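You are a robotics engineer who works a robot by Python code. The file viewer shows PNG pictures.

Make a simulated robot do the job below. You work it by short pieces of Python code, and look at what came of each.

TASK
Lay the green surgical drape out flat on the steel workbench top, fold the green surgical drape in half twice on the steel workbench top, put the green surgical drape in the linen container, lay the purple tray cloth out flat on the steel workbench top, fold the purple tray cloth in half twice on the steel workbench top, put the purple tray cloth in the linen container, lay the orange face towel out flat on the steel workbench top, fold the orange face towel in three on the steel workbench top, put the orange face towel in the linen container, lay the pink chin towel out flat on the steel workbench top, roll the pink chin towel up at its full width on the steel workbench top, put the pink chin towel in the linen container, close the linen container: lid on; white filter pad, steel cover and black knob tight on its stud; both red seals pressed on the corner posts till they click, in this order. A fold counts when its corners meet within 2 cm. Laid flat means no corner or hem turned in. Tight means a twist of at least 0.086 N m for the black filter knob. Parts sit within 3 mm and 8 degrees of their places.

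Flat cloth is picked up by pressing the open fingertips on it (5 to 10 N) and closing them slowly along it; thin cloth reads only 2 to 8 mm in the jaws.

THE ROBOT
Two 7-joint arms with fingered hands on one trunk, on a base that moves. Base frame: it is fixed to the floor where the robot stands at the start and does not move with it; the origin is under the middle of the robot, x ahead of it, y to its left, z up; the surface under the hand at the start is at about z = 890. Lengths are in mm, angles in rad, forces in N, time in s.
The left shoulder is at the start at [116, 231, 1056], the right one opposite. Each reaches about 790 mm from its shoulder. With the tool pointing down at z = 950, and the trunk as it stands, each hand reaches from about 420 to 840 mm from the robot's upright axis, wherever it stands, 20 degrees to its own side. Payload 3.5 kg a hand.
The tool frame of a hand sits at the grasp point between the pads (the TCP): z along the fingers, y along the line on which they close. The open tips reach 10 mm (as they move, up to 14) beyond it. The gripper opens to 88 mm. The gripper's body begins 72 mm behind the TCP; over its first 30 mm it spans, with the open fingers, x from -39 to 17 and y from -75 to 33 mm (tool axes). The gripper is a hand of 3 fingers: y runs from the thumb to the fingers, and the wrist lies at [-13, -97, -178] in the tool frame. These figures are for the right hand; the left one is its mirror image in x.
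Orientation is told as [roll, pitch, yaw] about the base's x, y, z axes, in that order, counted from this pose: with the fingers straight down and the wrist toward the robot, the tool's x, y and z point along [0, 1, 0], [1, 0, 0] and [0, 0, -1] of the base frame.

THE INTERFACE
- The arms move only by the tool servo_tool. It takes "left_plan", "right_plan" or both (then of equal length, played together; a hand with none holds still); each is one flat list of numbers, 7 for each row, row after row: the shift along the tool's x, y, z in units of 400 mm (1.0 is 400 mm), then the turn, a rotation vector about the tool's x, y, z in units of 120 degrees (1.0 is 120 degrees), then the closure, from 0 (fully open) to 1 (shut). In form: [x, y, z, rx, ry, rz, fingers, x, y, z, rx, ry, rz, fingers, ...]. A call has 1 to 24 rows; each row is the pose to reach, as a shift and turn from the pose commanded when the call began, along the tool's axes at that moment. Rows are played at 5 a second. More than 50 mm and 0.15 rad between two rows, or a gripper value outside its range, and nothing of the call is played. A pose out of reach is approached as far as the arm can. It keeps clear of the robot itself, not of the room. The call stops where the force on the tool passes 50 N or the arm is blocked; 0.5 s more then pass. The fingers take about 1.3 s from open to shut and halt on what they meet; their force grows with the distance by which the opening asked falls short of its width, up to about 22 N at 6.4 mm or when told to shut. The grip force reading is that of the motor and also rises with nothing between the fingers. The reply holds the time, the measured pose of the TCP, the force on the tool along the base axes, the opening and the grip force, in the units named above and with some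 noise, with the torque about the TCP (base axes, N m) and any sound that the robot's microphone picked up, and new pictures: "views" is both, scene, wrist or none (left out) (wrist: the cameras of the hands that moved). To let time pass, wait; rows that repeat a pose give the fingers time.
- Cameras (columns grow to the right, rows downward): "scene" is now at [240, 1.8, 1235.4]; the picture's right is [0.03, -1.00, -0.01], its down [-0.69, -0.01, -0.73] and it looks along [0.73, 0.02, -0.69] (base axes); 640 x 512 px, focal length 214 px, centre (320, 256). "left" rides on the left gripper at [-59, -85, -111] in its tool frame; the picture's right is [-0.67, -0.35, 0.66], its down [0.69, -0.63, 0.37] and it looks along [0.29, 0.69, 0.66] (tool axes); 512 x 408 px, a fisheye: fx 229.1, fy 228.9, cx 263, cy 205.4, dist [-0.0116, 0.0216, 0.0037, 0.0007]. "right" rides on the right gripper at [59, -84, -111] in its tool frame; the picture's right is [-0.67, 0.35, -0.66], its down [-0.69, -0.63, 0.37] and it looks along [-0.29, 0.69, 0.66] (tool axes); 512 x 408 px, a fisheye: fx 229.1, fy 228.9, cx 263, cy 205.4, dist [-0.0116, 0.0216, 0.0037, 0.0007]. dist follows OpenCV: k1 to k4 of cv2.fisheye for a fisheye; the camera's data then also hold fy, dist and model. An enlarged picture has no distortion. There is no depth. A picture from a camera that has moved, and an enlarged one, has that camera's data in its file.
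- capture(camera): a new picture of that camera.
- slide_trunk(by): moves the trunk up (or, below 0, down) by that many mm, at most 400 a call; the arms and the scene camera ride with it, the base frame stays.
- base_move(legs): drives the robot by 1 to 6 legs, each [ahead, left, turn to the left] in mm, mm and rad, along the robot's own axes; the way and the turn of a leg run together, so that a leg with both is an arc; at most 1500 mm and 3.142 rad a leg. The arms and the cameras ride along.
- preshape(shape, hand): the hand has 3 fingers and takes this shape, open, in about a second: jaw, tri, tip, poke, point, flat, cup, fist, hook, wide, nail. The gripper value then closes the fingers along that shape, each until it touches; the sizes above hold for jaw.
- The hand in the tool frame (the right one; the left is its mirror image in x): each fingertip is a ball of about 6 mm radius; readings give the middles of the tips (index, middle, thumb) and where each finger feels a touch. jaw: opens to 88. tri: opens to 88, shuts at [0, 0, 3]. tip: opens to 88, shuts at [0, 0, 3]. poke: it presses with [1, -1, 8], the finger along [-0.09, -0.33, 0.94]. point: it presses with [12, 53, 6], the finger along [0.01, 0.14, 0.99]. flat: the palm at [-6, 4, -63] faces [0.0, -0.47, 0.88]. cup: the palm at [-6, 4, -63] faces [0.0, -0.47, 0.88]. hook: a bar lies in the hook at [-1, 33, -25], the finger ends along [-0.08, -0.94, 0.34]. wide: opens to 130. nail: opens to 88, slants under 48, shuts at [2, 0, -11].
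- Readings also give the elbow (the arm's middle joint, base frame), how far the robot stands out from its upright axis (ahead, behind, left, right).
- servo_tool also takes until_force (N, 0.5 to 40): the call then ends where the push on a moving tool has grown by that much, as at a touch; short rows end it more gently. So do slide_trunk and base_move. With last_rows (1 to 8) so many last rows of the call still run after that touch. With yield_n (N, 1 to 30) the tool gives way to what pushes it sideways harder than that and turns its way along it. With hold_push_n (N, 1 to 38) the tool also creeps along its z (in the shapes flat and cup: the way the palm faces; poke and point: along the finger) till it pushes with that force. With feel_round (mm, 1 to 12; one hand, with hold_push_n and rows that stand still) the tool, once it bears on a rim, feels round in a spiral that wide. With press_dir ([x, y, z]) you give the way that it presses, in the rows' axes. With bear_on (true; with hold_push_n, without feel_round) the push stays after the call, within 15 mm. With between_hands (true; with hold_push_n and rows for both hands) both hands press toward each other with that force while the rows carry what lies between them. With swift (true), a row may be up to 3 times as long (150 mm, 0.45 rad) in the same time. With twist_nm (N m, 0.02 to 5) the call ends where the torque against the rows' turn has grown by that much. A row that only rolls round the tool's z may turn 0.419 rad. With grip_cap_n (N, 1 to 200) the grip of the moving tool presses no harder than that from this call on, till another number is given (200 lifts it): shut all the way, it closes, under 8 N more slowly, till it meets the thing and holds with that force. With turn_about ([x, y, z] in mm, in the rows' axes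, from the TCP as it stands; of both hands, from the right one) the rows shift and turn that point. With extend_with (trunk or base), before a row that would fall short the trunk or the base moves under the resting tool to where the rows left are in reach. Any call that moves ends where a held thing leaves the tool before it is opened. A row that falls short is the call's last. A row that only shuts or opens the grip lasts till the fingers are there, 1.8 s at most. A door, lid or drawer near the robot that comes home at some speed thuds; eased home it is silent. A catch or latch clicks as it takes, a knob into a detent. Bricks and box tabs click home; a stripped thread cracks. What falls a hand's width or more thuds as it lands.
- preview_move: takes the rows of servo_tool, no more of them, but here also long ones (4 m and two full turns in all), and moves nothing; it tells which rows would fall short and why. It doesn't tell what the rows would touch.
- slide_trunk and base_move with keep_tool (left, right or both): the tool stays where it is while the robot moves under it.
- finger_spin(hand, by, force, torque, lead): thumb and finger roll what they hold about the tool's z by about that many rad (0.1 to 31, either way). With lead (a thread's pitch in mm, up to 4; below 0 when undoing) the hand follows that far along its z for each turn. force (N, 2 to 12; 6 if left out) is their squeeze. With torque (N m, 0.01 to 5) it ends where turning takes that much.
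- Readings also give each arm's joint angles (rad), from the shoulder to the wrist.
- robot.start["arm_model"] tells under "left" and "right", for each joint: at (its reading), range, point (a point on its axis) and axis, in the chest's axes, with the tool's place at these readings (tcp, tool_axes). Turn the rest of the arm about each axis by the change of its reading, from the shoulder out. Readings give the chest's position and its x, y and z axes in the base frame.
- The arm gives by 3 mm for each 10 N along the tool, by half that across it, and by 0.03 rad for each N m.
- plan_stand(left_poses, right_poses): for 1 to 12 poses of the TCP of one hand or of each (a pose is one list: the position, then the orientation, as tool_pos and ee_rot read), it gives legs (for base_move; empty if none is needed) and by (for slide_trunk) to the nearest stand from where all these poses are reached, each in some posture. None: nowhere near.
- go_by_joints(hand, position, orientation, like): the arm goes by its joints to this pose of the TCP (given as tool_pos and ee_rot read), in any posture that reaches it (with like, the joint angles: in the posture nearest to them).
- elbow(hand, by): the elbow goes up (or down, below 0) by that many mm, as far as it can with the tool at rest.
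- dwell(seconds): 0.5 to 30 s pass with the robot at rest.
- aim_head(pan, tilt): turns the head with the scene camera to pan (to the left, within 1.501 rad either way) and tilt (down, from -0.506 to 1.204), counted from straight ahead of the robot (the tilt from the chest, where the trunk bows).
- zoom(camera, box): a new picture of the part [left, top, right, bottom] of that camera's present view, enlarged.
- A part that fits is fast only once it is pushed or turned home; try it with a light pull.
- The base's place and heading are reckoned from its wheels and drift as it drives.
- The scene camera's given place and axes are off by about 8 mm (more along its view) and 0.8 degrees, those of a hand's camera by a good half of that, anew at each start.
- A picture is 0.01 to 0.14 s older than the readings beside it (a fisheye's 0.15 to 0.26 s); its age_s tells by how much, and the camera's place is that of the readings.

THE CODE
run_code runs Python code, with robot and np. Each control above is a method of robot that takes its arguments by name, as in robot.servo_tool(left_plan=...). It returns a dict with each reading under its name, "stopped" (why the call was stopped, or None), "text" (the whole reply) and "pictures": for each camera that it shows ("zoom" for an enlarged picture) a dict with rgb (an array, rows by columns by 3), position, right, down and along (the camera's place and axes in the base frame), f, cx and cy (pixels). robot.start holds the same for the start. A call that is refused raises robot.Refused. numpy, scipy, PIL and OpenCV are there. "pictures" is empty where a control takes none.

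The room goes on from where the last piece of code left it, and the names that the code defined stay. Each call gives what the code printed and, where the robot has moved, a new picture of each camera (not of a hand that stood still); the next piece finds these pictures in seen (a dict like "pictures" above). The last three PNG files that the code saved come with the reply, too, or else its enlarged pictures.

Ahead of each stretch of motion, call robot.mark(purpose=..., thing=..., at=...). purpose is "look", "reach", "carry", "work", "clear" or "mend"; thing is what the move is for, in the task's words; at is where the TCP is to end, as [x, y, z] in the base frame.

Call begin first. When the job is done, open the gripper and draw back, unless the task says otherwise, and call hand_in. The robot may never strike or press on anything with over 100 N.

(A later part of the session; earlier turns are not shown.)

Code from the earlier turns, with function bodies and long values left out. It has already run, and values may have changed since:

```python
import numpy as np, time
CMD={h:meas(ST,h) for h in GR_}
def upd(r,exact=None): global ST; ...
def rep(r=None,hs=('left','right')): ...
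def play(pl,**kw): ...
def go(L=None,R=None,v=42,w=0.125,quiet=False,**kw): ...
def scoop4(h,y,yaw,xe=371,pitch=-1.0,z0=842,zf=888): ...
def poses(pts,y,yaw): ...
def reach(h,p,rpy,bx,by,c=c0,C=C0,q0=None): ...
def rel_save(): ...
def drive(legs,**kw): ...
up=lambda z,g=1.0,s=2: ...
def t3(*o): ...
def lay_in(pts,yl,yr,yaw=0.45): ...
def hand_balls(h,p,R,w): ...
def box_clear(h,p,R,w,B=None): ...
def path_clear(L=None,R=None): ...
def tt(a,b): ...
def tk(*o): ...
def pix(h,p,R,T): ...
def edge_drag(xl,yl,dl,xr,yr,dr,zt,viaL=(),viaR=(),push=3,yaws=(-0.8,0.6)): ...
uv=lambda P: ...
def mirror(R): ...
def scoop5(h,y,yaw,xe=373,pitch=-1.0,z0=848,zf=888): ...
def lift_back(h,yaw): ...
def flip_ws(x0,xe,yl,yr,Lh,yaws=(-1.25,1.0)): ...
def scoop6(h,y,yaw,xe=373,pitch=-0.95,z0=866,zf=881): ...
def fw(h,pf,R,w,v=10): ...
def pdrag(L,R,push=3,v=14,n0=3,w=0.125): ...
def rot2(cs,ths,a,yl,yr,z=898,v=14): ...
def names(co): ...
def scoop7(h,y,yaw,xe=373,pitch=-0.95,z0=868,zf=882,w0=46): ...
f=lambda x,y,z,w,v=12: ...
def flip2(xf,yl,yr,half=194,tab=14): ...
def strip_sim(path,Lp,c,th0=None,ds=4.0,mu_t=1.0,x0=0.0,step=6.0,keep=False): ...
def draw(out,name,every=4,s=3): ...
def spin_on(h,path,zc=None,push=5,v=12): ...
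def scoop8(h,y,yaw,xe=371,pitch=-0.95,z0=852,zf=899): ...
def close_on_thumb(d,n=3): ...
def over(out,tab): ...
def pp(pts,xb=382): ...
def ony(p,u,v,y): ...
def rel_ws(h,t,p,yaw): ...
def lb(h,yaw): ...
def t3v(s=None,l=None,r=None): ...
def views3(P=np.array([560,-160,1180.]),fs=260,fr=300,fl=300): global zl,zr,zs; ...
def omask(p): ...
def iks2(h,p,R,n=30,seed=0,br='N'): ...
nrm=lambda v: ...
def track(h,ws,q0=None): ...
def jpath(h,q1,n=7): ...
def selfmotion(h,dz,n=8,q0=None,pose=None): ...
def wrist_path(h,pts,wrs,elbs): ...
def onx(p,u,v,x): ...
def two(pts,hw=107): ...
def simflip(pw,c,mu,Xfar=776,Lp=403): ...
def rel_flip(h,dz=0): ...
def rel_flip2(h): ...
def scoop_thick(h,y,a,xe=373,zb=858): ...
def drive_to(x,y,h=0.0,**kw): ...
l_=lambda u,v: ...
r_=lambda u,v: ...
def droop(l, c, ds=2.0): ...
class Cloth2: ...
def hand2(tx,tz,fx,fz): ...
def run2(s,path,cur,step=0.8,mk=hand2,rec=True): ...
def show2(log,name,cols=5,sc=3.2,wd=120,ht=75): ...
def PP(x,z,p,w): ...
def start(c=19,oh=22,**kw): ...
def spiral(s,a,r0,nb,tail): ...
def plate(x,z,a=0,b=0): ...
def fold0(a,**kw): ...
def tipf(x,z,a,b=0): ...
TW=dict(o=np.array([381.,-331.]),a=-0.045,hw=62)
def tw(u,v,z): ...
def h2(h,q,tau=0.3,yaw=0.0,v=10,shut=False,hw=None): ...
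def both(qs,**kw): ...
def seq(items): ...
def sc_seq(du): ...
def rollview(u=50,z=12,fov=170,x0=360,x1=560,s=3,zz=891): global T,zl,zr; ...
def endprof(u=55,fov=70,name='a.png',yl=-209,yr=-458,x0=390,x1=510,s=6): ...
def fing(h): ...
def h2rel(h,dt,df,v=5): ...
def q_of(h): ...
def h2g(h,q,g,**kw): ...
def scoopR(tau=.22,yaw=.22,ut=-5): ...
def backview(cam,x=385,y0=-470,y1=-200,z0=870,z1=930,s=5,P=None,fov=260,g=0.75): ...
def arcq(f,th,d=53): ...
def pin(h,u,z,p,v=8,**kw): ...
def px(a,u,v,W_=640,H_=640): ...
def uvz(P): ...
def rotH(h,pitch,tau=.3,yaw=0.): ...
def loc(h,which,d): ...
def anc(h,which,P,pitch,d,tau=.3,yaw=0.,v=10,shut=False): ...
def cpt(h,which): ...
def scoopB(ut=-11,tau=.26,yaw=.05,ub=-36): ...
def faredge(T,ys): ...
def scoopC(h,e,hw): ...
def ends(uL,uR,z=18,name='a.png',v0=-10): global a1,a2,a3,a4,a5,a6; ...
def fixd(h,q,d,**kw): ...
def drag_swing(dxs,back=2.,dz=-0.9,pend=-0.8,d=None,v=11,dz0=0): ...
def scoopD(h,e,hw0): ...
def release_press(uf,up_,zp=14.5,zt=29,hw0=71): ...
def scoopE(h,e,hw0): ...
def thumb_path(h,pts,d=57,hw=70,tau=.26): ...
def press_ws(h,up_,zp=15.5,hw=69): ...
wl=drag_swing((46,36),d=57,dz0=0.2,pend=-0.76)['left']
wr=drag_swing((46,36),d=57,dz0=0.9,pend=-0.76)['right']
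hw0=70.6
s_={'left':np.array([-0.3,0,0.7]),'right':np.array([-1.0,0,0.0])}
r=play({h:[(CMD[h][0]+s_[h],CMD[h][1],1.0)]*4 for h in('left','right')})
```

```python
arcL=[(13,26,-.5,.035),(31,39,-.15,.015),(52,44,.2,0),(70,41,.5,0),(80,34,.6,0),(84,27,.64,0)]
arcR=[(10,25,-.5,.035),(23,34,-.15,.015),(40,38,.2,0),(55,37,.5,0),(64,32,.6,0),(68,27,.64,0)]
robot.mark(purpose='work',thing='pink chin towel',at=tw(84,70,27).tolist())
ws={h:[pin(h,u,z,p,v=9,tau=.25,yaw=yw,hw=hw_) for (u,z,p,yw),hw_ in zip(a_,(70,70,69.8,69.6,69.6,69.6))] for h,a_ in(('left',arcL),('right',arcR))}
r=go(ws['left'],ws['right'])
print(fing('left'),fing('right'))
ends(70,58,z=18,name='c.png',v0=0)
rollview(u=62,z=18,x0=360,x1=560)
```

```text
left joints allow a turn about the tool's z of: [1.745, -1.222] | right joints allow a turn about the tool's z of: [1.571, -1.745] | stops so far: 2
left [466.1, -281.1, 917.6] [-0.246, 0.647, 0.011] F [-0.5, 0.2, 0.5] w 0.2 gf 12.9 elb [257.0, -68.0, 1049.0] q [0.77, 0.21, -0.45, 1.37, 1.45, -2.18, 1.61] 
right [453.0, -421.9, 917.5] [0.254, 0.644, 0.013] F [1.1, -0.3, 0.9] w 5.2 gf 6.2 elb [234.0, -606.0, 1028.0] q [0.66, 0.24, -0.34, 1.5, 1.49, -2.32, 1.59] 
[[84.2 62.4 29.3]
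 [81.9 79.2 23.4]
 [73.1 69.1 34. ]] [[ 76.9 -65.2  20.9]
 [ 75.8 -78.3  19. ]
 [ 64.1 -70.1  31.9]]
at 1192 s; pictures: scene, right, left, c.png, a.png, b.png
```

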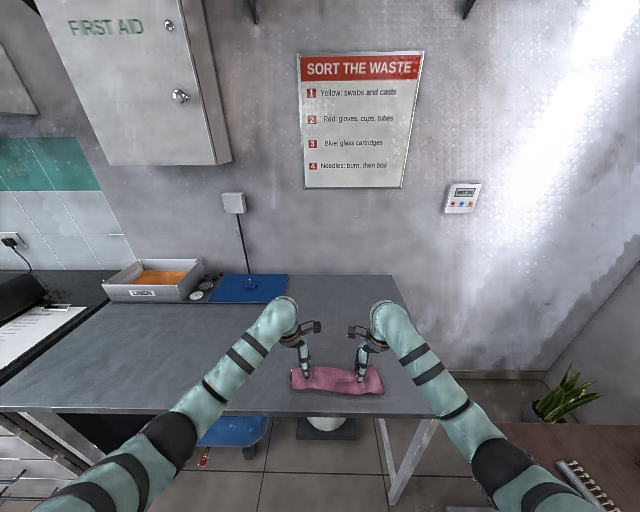

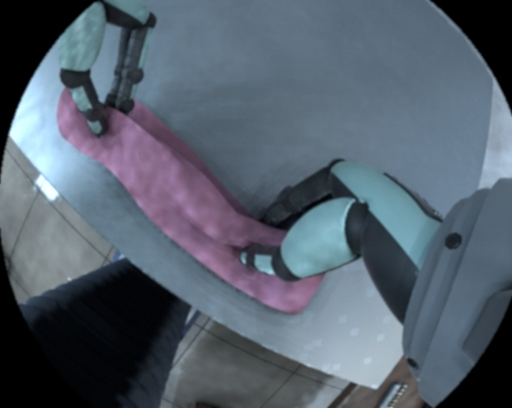

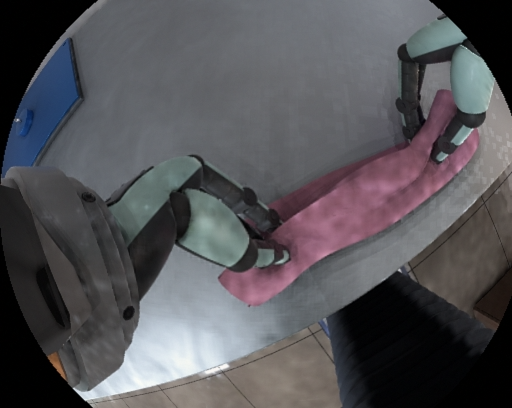

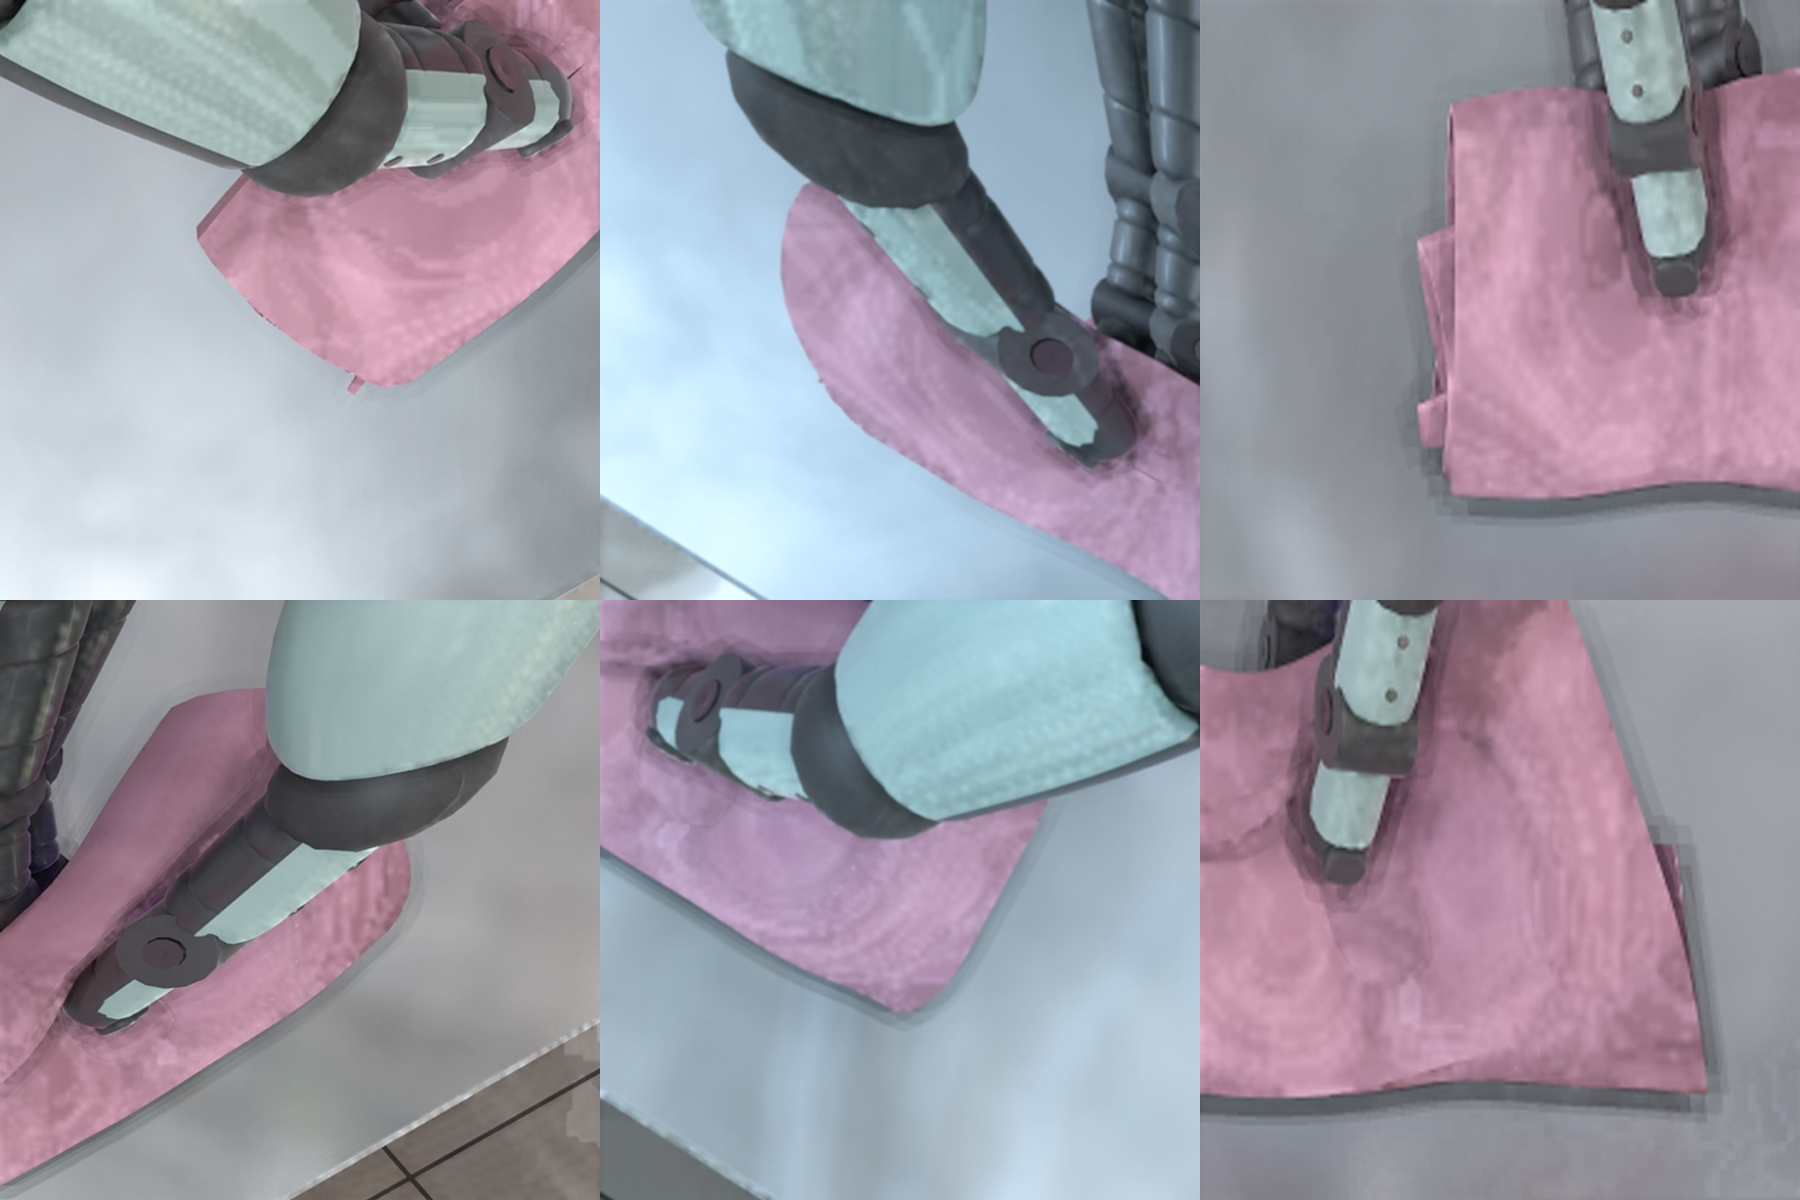

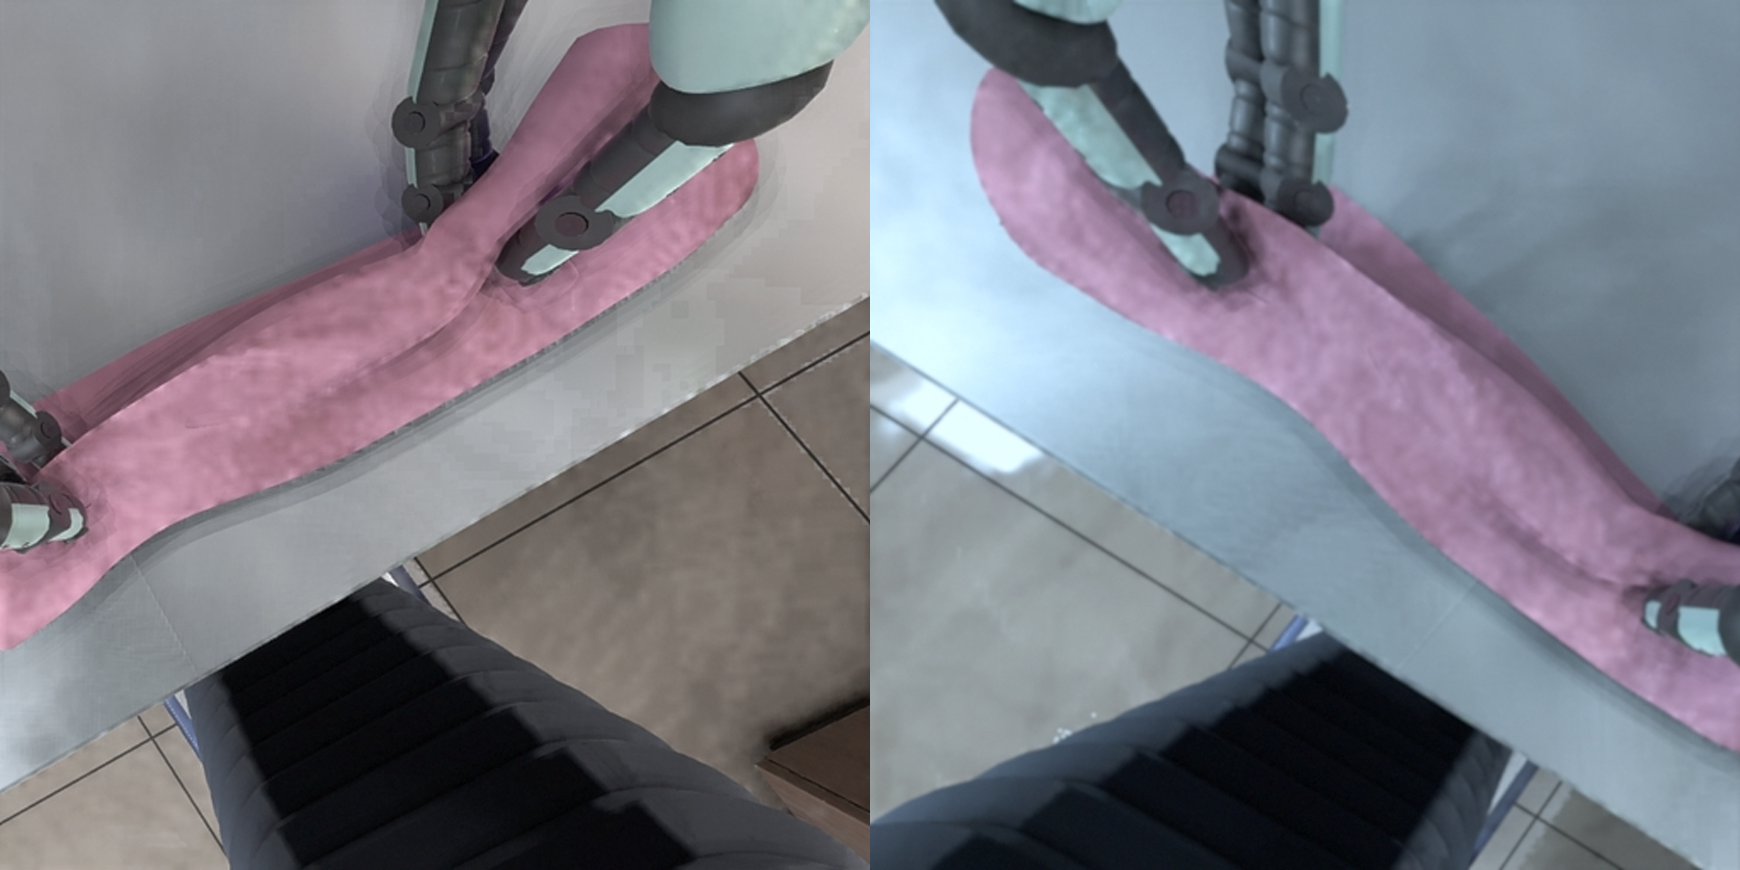

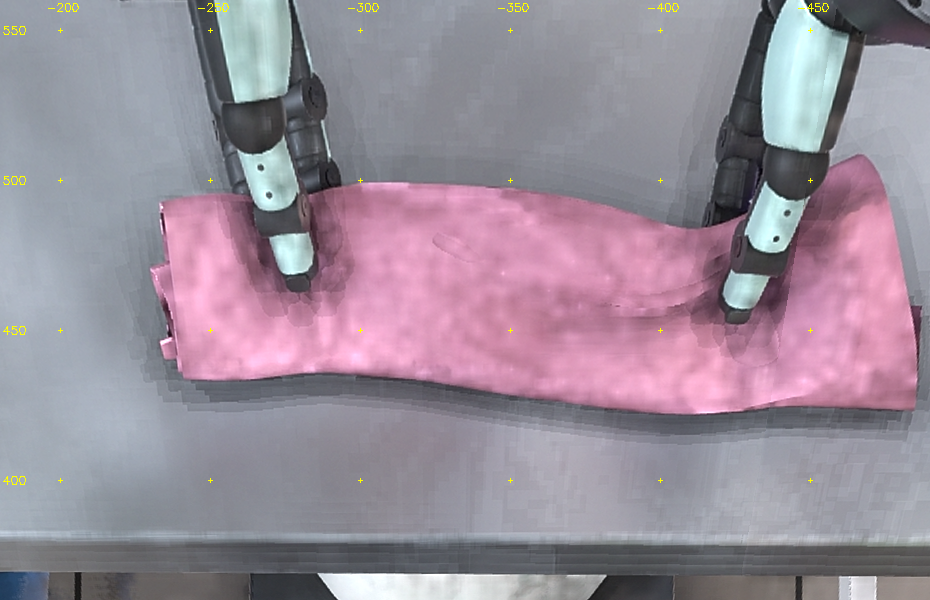

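```python
k2=dict(tau=.26,hw=69.6)
wl=[h2('left',[78,31,96,21],v=5,**k2),h2('left',[84,29,116,20],v=7,**k2),h2('left',[85,48,130,40],v=12,**k2),h2('left',[50,62,128,60],v=18,**k2)]
wr=[h2('right',[66,30,86,20],v=5,**k2),h2('right',[74,28,108,20],v=7,**k2),h2('right',[75,48,122,40],v=12,**k2),h2('right',[38,62,116,60],v=18,**k2)]
robot.mark(purpose='clear',thing='pink chin towel',at=wl[-1]['p'].tolist())
r=go(wl,wr)
upd(robot.dwell(seconds=1.5))
print(fing('left'),fing('right'))
ends(76,62,z=15,name='c.png',v0=-4)
rollview(u=68,z=15,x0=360,x1=560)
```

```text
left joints allow a turn about the tool's z of: [5.061, -0.873] | right joints allow a turn about the tool's z of: [0.873, -5.061] | stops so far: 2
left [470.6, -280.9, 952.6] [-0.255, 0.028, 0.014] F [0.4, 0.5, 0.2] w 63.9 gf 0.0 elb [203.0, -27.0, 1007.0] q [0.55, 0.31, -0.57, 1.9, 0.83, -1.81, 1.5] 
right [459.9, -422.5, 953.2] [0.268, 0.029, 0.011] F [-0.1, -0.4, 0.4] w 63.7 gf 0.0 elb [166.0, -641.0, 991.0] q [0.42, 0.31, -0.4, 1.99, 0.87, -1.83, 1.32] 
[[129.5  65.9  61.4]
 [127.6  79.   57.6]
 [ 51.1  70.1  62.5]] [[117.7 -65.7  60.9]
 [116.5 -78.8  57.3]
 [ 38.8 -70.4  64. ]]
at 1196 s; pictures: scene, right, left, c.png, a.png, b.png
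```

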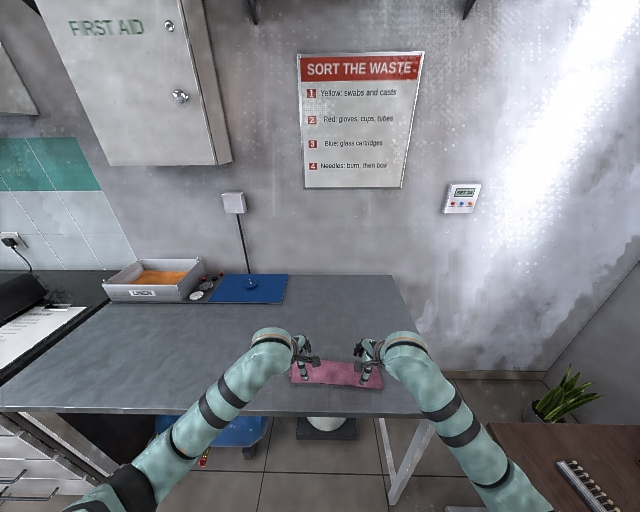

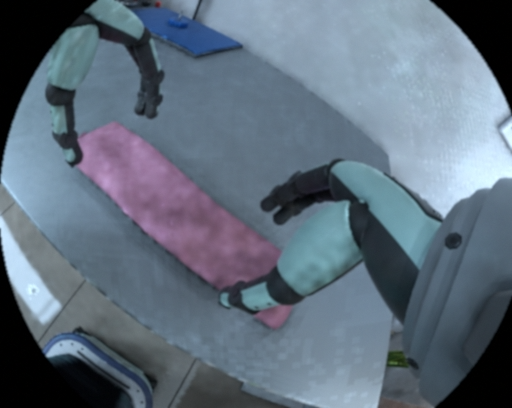

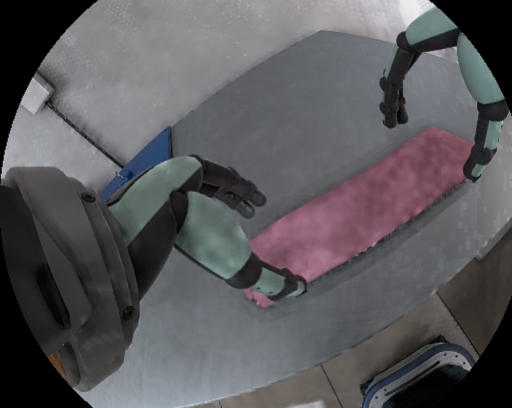

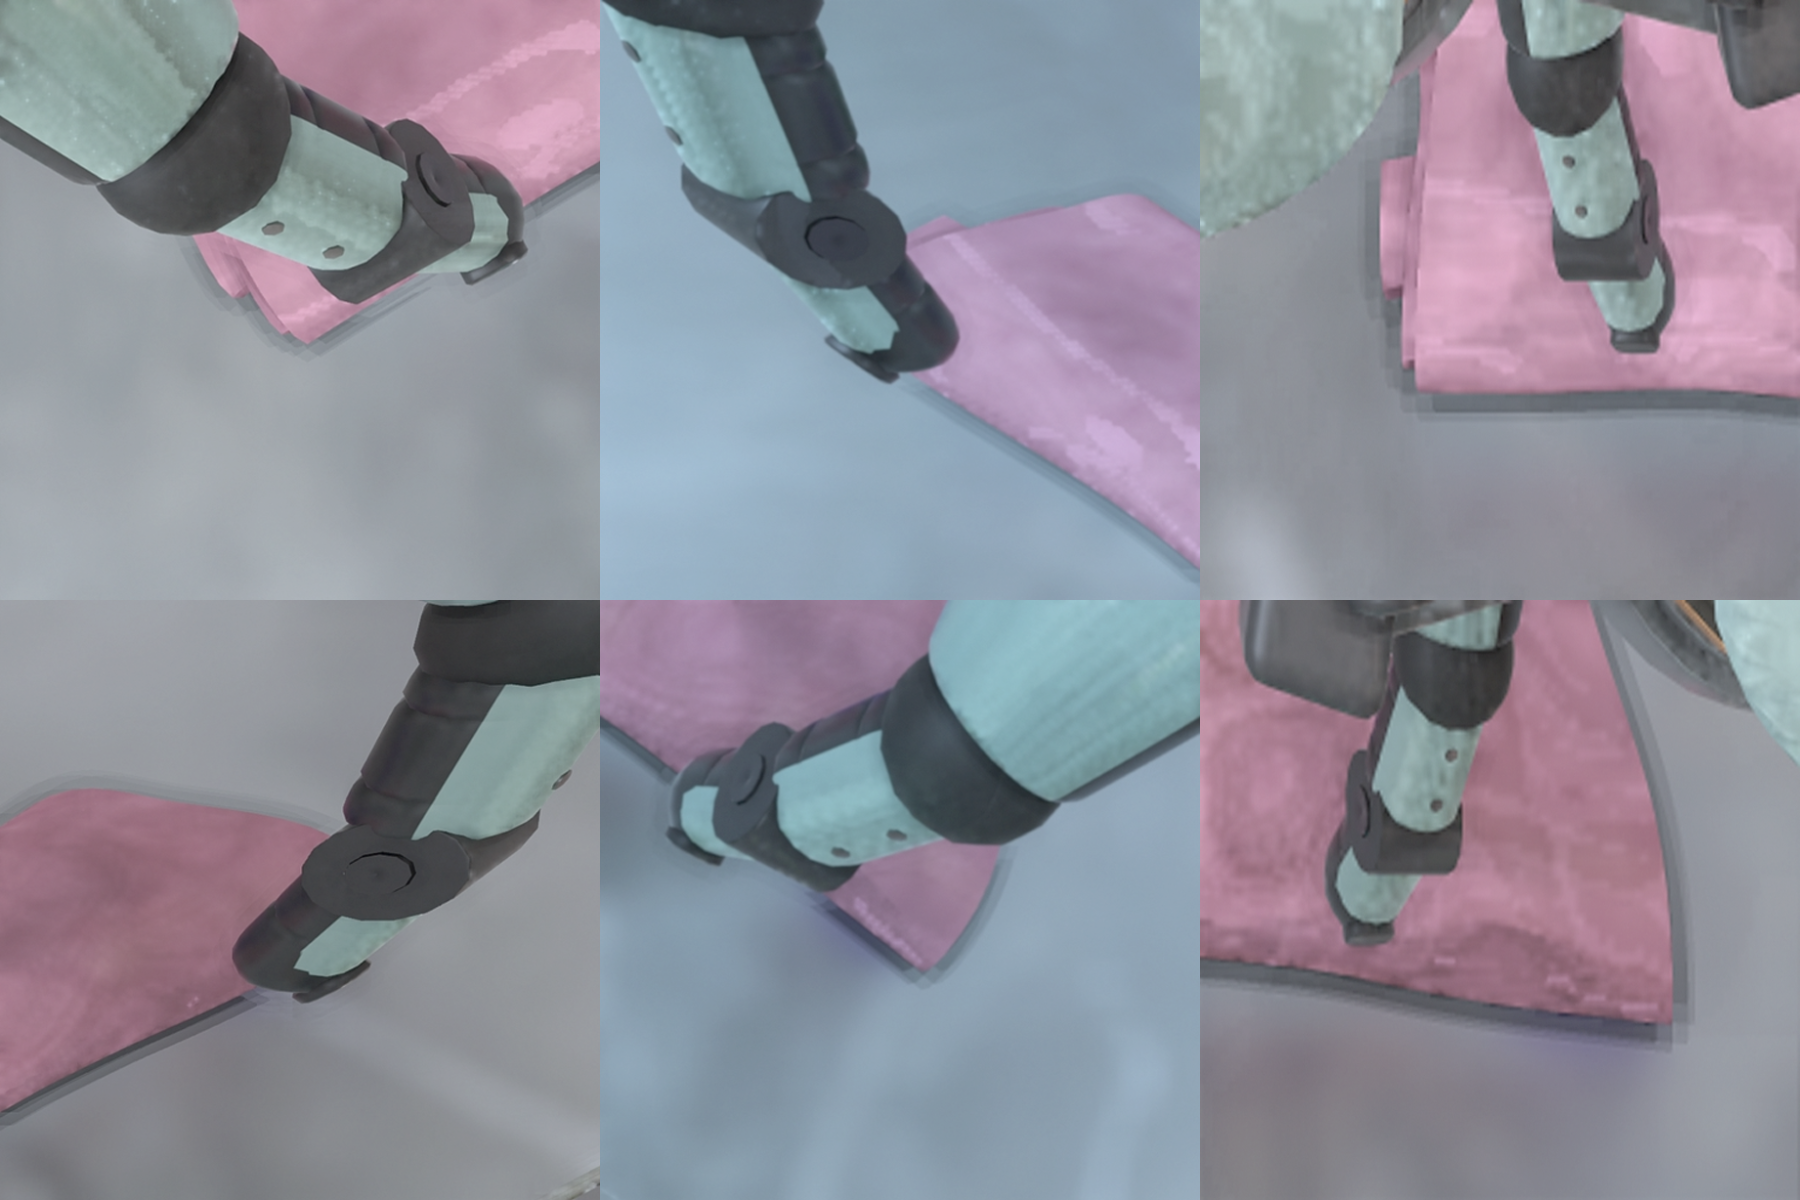

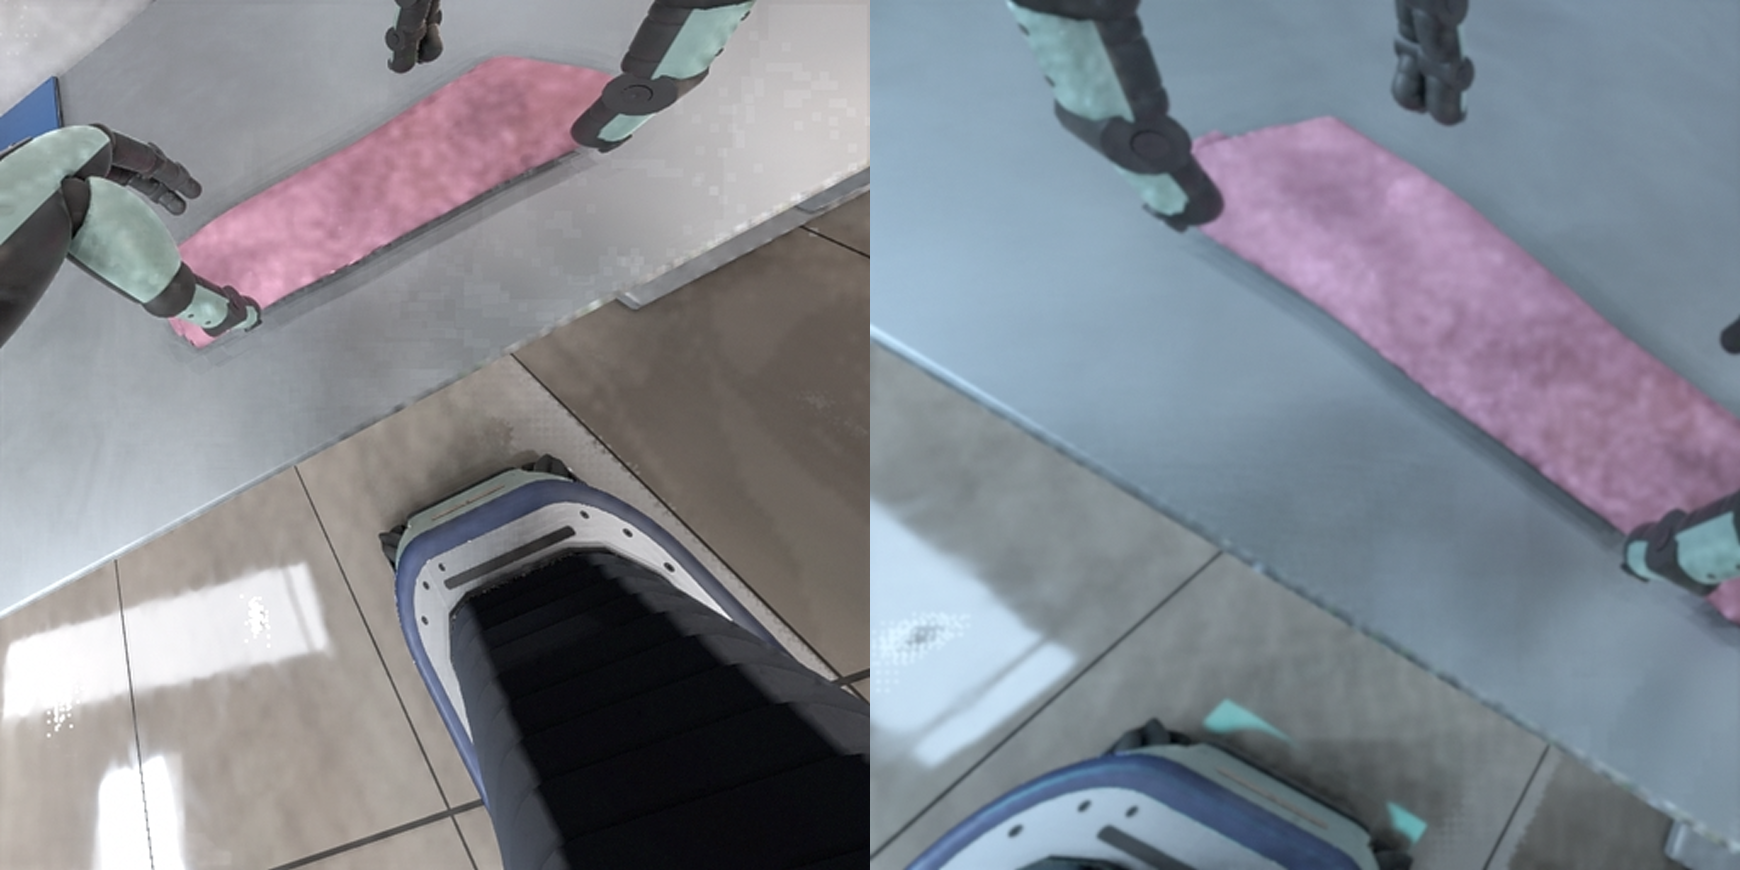

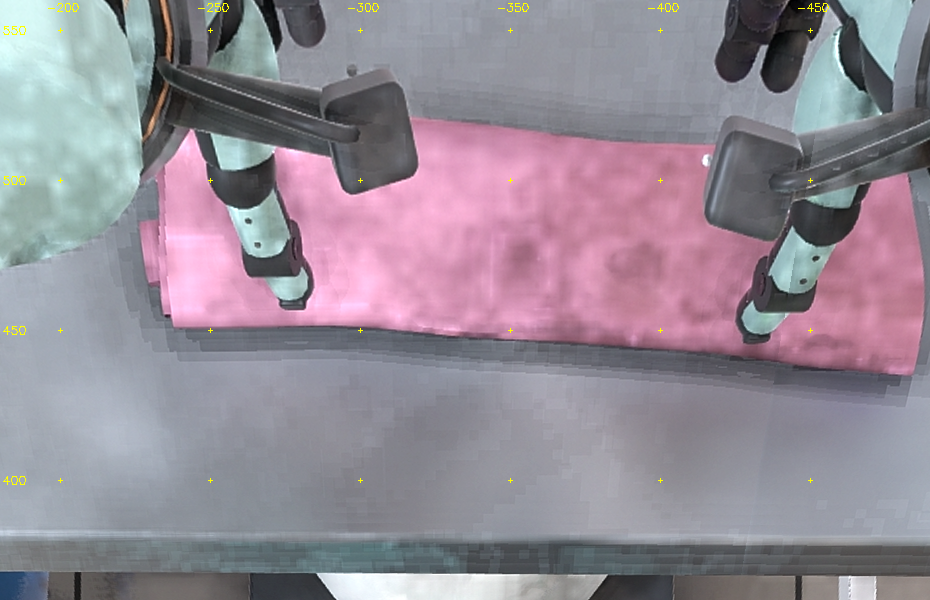

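```python
TW['o']=np.array([477.5,-358.]);TW['a']=-0.07;TW['hw']=66.
k2=dict(tau=.24,hw=66)
ws={h:[h2(h,[-47,40,47,39],v=18,**k2),h2(h,[-47,13.0,47,12.2],v=10,**k2)] for h in('left','right')}
robot.mark(purpose='reach',thing='pink chin towel',at=ws['left'][-1]['p'].tolist())
r=go(ws['left'],ws['right'])
print(fing('left'),fing('right'))
ends(0,0,z=12,name='c.png',v0=0)
rollview(u=0,z=12,x0=380,x1=580)
```

```text
left joints allow a turn about the tool's z of: [2.793, -0.873] | right joints allow a turn about the tool's z of: [0.698, -5.061] | stops so far: 2
left [482.1, -289.9, 903.7] [-0.242, 0.011, -0.074] F [-0.5, 0.9, 1.0] w 80.3 gf 0.0 elb [195.0, -24.0, 1008.0] q [0.54, 0.32, -0.64, 1.75, 0.72, -1.53, 1.33] {'left_touch': [None, [12.4, 48.9, 10.8], None]}
right [472.0, -423.6, 901.4] [0.237, 0.007, -0.071] F [0.0, -0.6, -0.5] w 80.4 gf 0.0 elb [154.0, -636.0, 984.0] q [0.38, 0.3, -0.48, 1.87, 0.66, -1.63, 1.31] {'right_touch': [None, [-12.7, 48.7, 9.7], None]}
[[ 45.9  62.7  12.9]
 [ 46.7  76.    9.7]
 [-47.1  67.9  13. ]] [[ 46.2 -58.9  10.7]
 [ 46.  -74.5   7.3]
 [-47.8 -64.9  10.6]]
at 1197 s; pictures: scene, right, left, c.png, a.png, b.png
```

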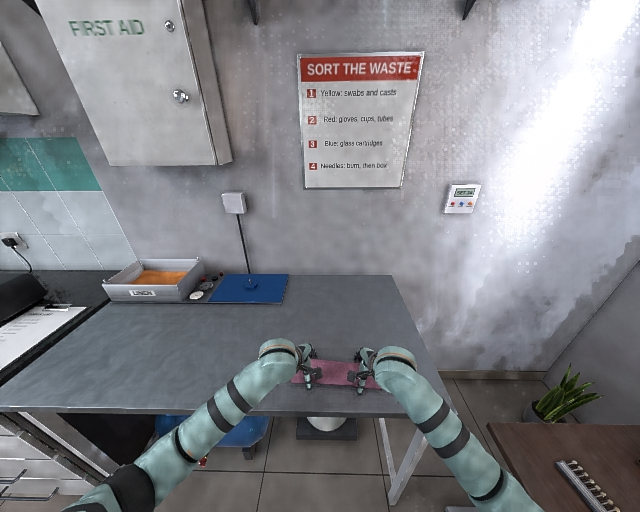

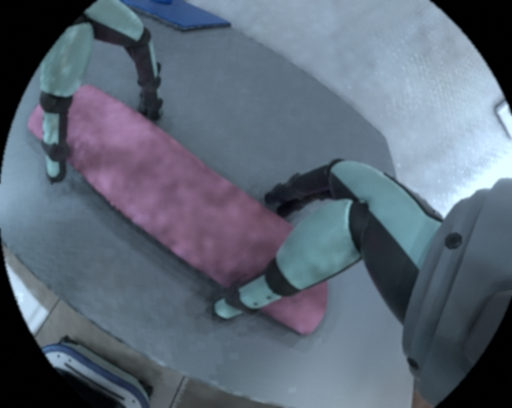

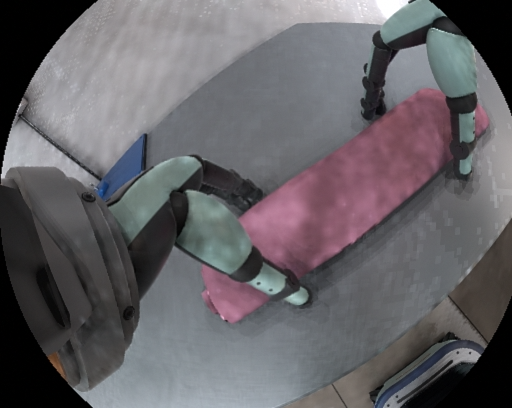

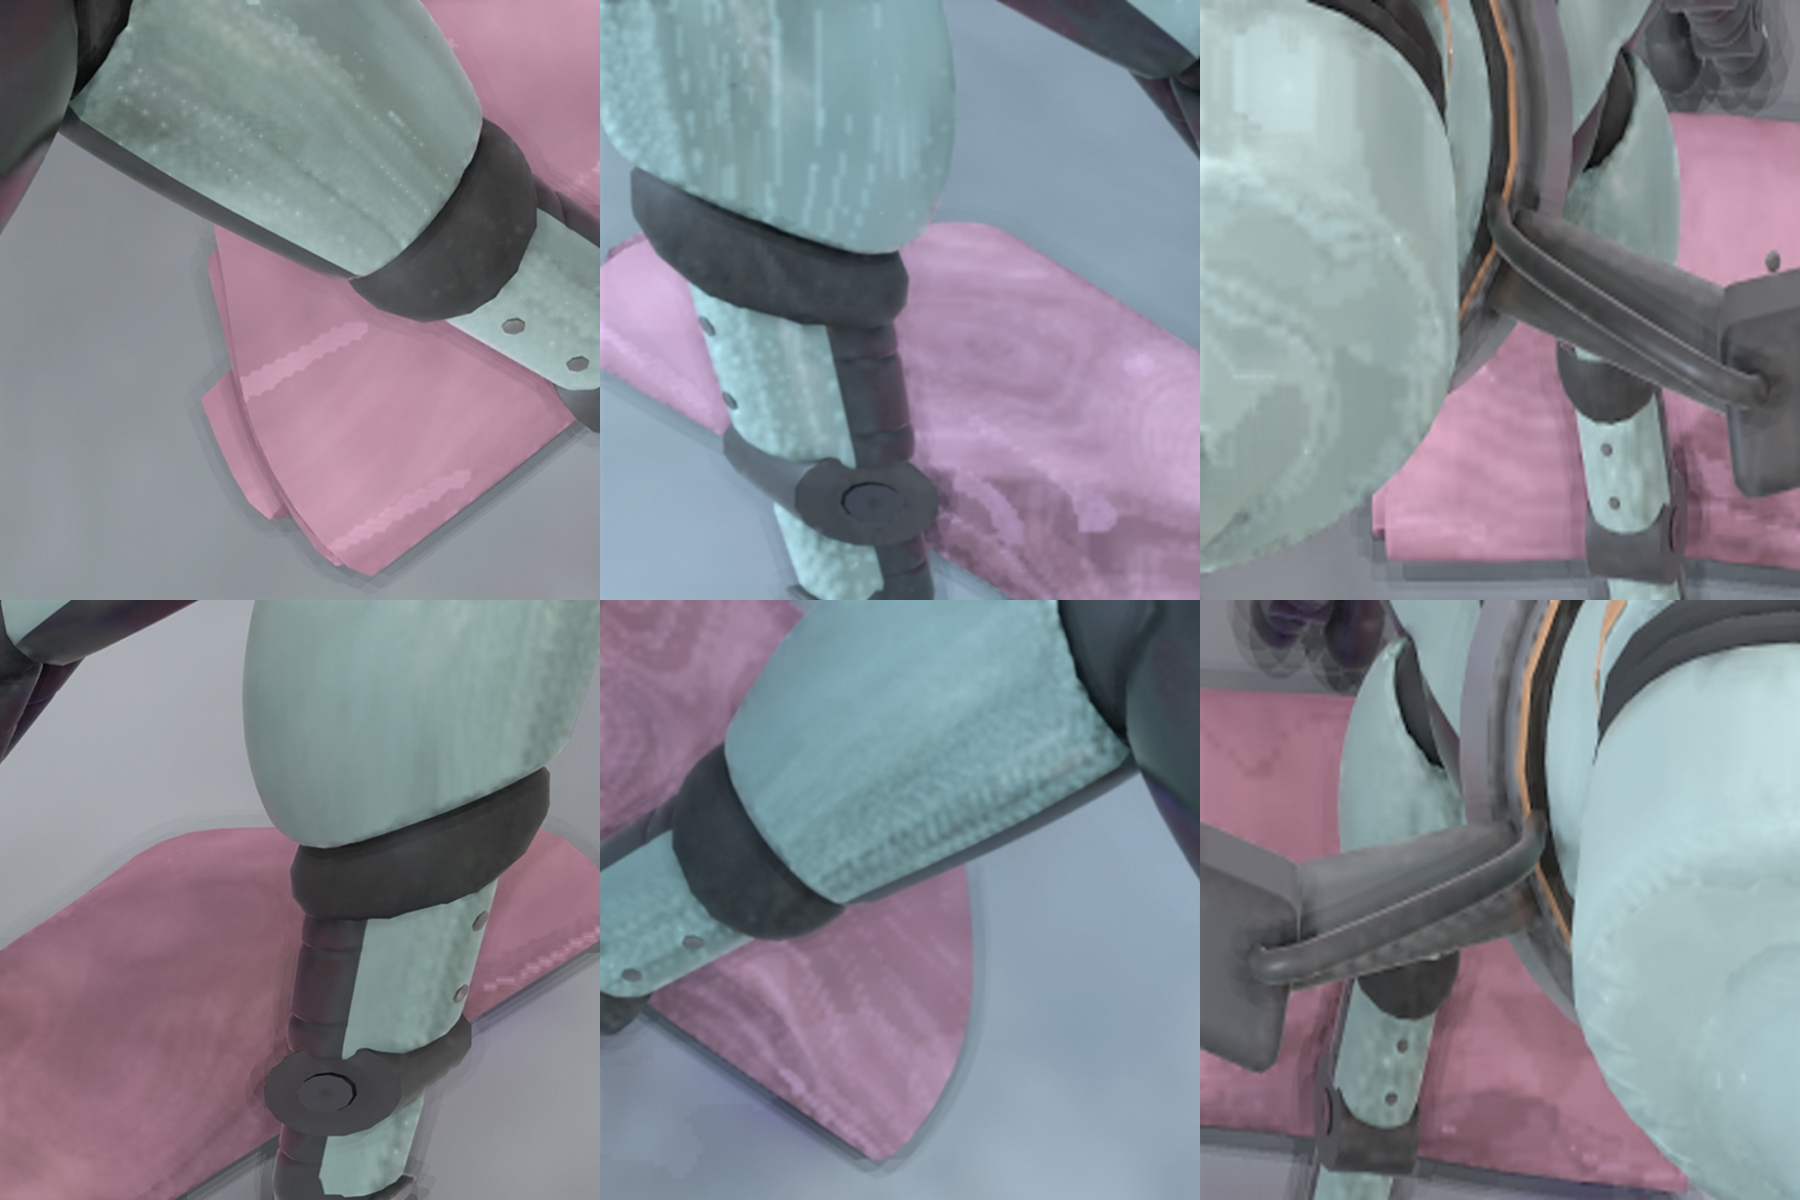

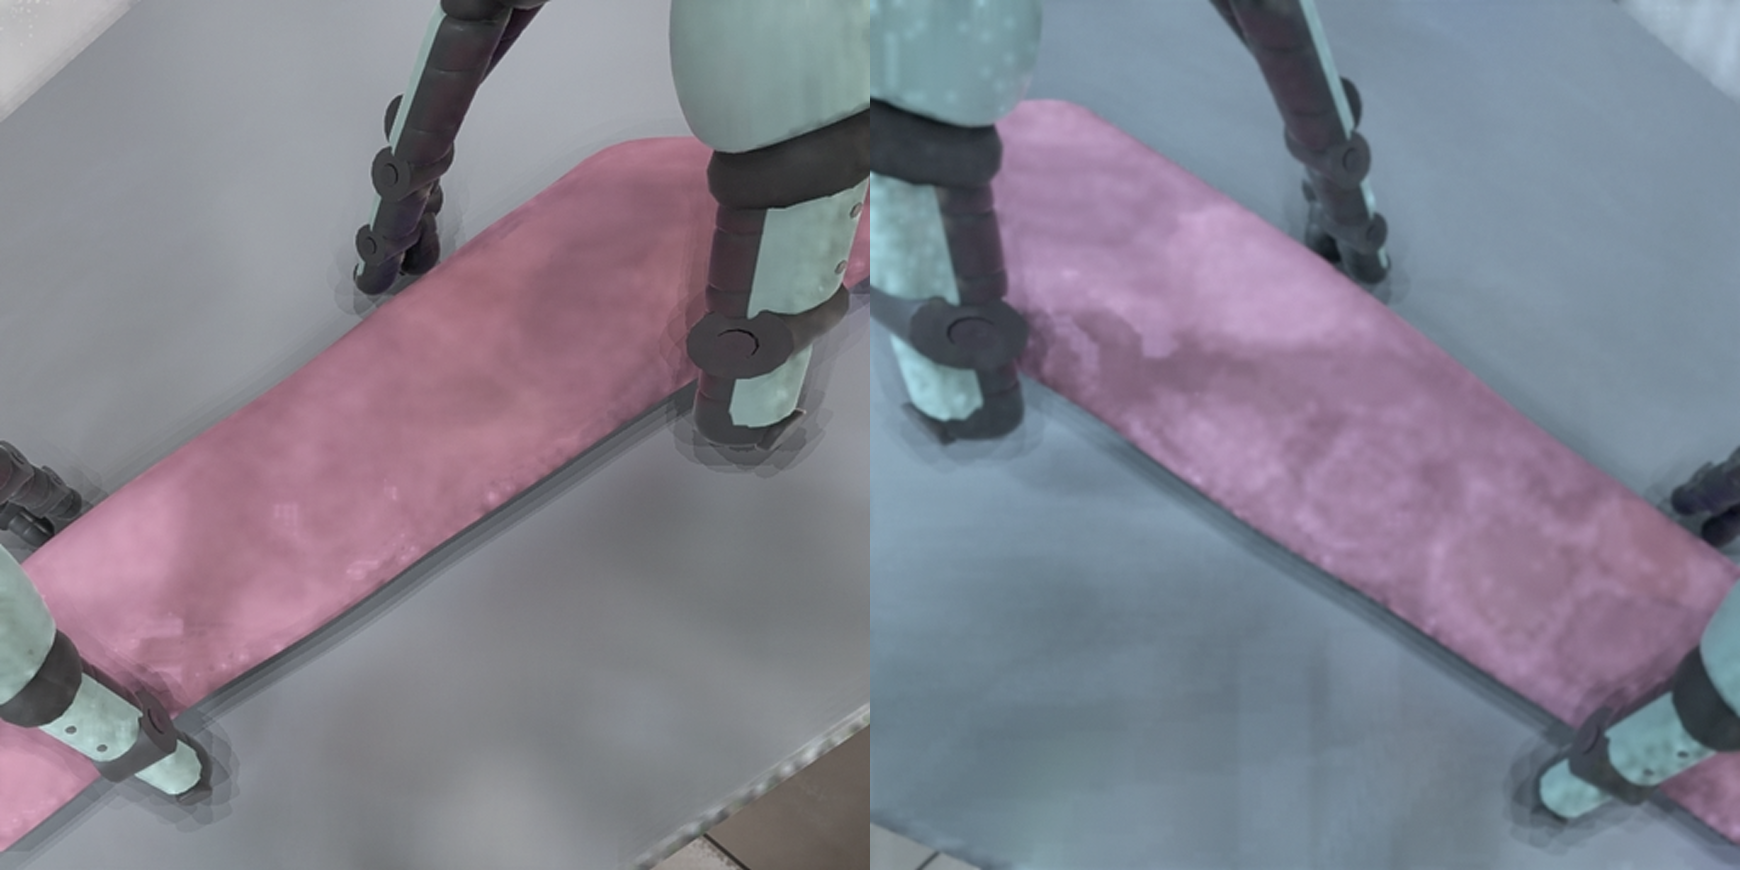

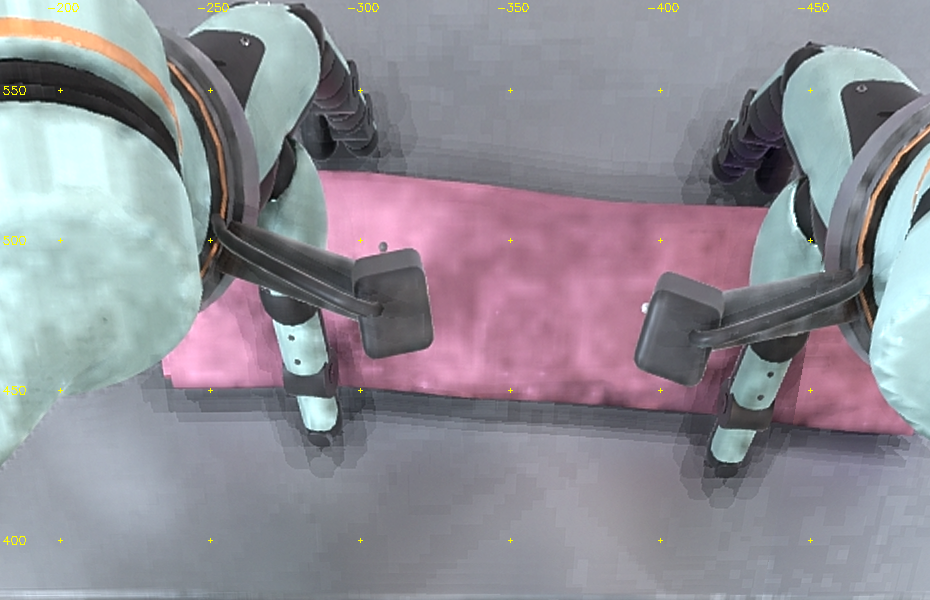

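```python
k2=dict(tau=.24,hw=66)
ws={h:[fixd(h,[-47,15.2+dz,47,15.0+dz],94,v=4,**k2),h2(h,[-36,15+dz,36,15+dz],v=4,**k2),h2(h,[-24,18+dz,24,18+dz],v=2.5,**k2)] for h,dz in(('left',0),('right',1))}
robot.mark(purpose='work',thing='pink chin towel',at=ws['left'][-1]['p'].tolist())
r=go(ws['left'],ws['right'])
print(fing('left'),fing('right'))
ends(0,0,z=18,name='c.png',v0=0)
rollview(u=0,z=18,x0=380,x1=580)
```

```text
left joints allow a turn about the tool's z of: [2.967, -0.873] | right joints allow a turn about the tool's z of: [0.698, -5.061] | stops so far: 2
left [482.7, -291.5, 908.4] [-0.241, 0.001, -0.073] F [-0.2, -1.3, 0.0] w 25.9 gf 1.5 elb [195.0, -24.0, 1008.0] q [0.54, 0.32, -0.64, 1.76, 0.72, -1.55, 1.34] 
right [474.0, -423.8, 910.2] [0.239, -0.001, -0.069] F [-0.4, 0.2, 1.5] w 26.8 gf 2.9 elb [157.0, -636.0, 986.0] q [0.38, 0.3, -0.47, 1.88, 0.66, -1.65, 1.31] 
[[ 17.6  61.   17.5]
 [ 20.5  74.2  13.9]
 [-16.3  66.   17.7]] [[ 19.4 -60.2  19.7]
 [ 19.7 -73.7  17. ]
 [-13.2 -65.4  20.7]]
at 1200 s; pictures: scene, right, left, c.png, a.png, b.png
```

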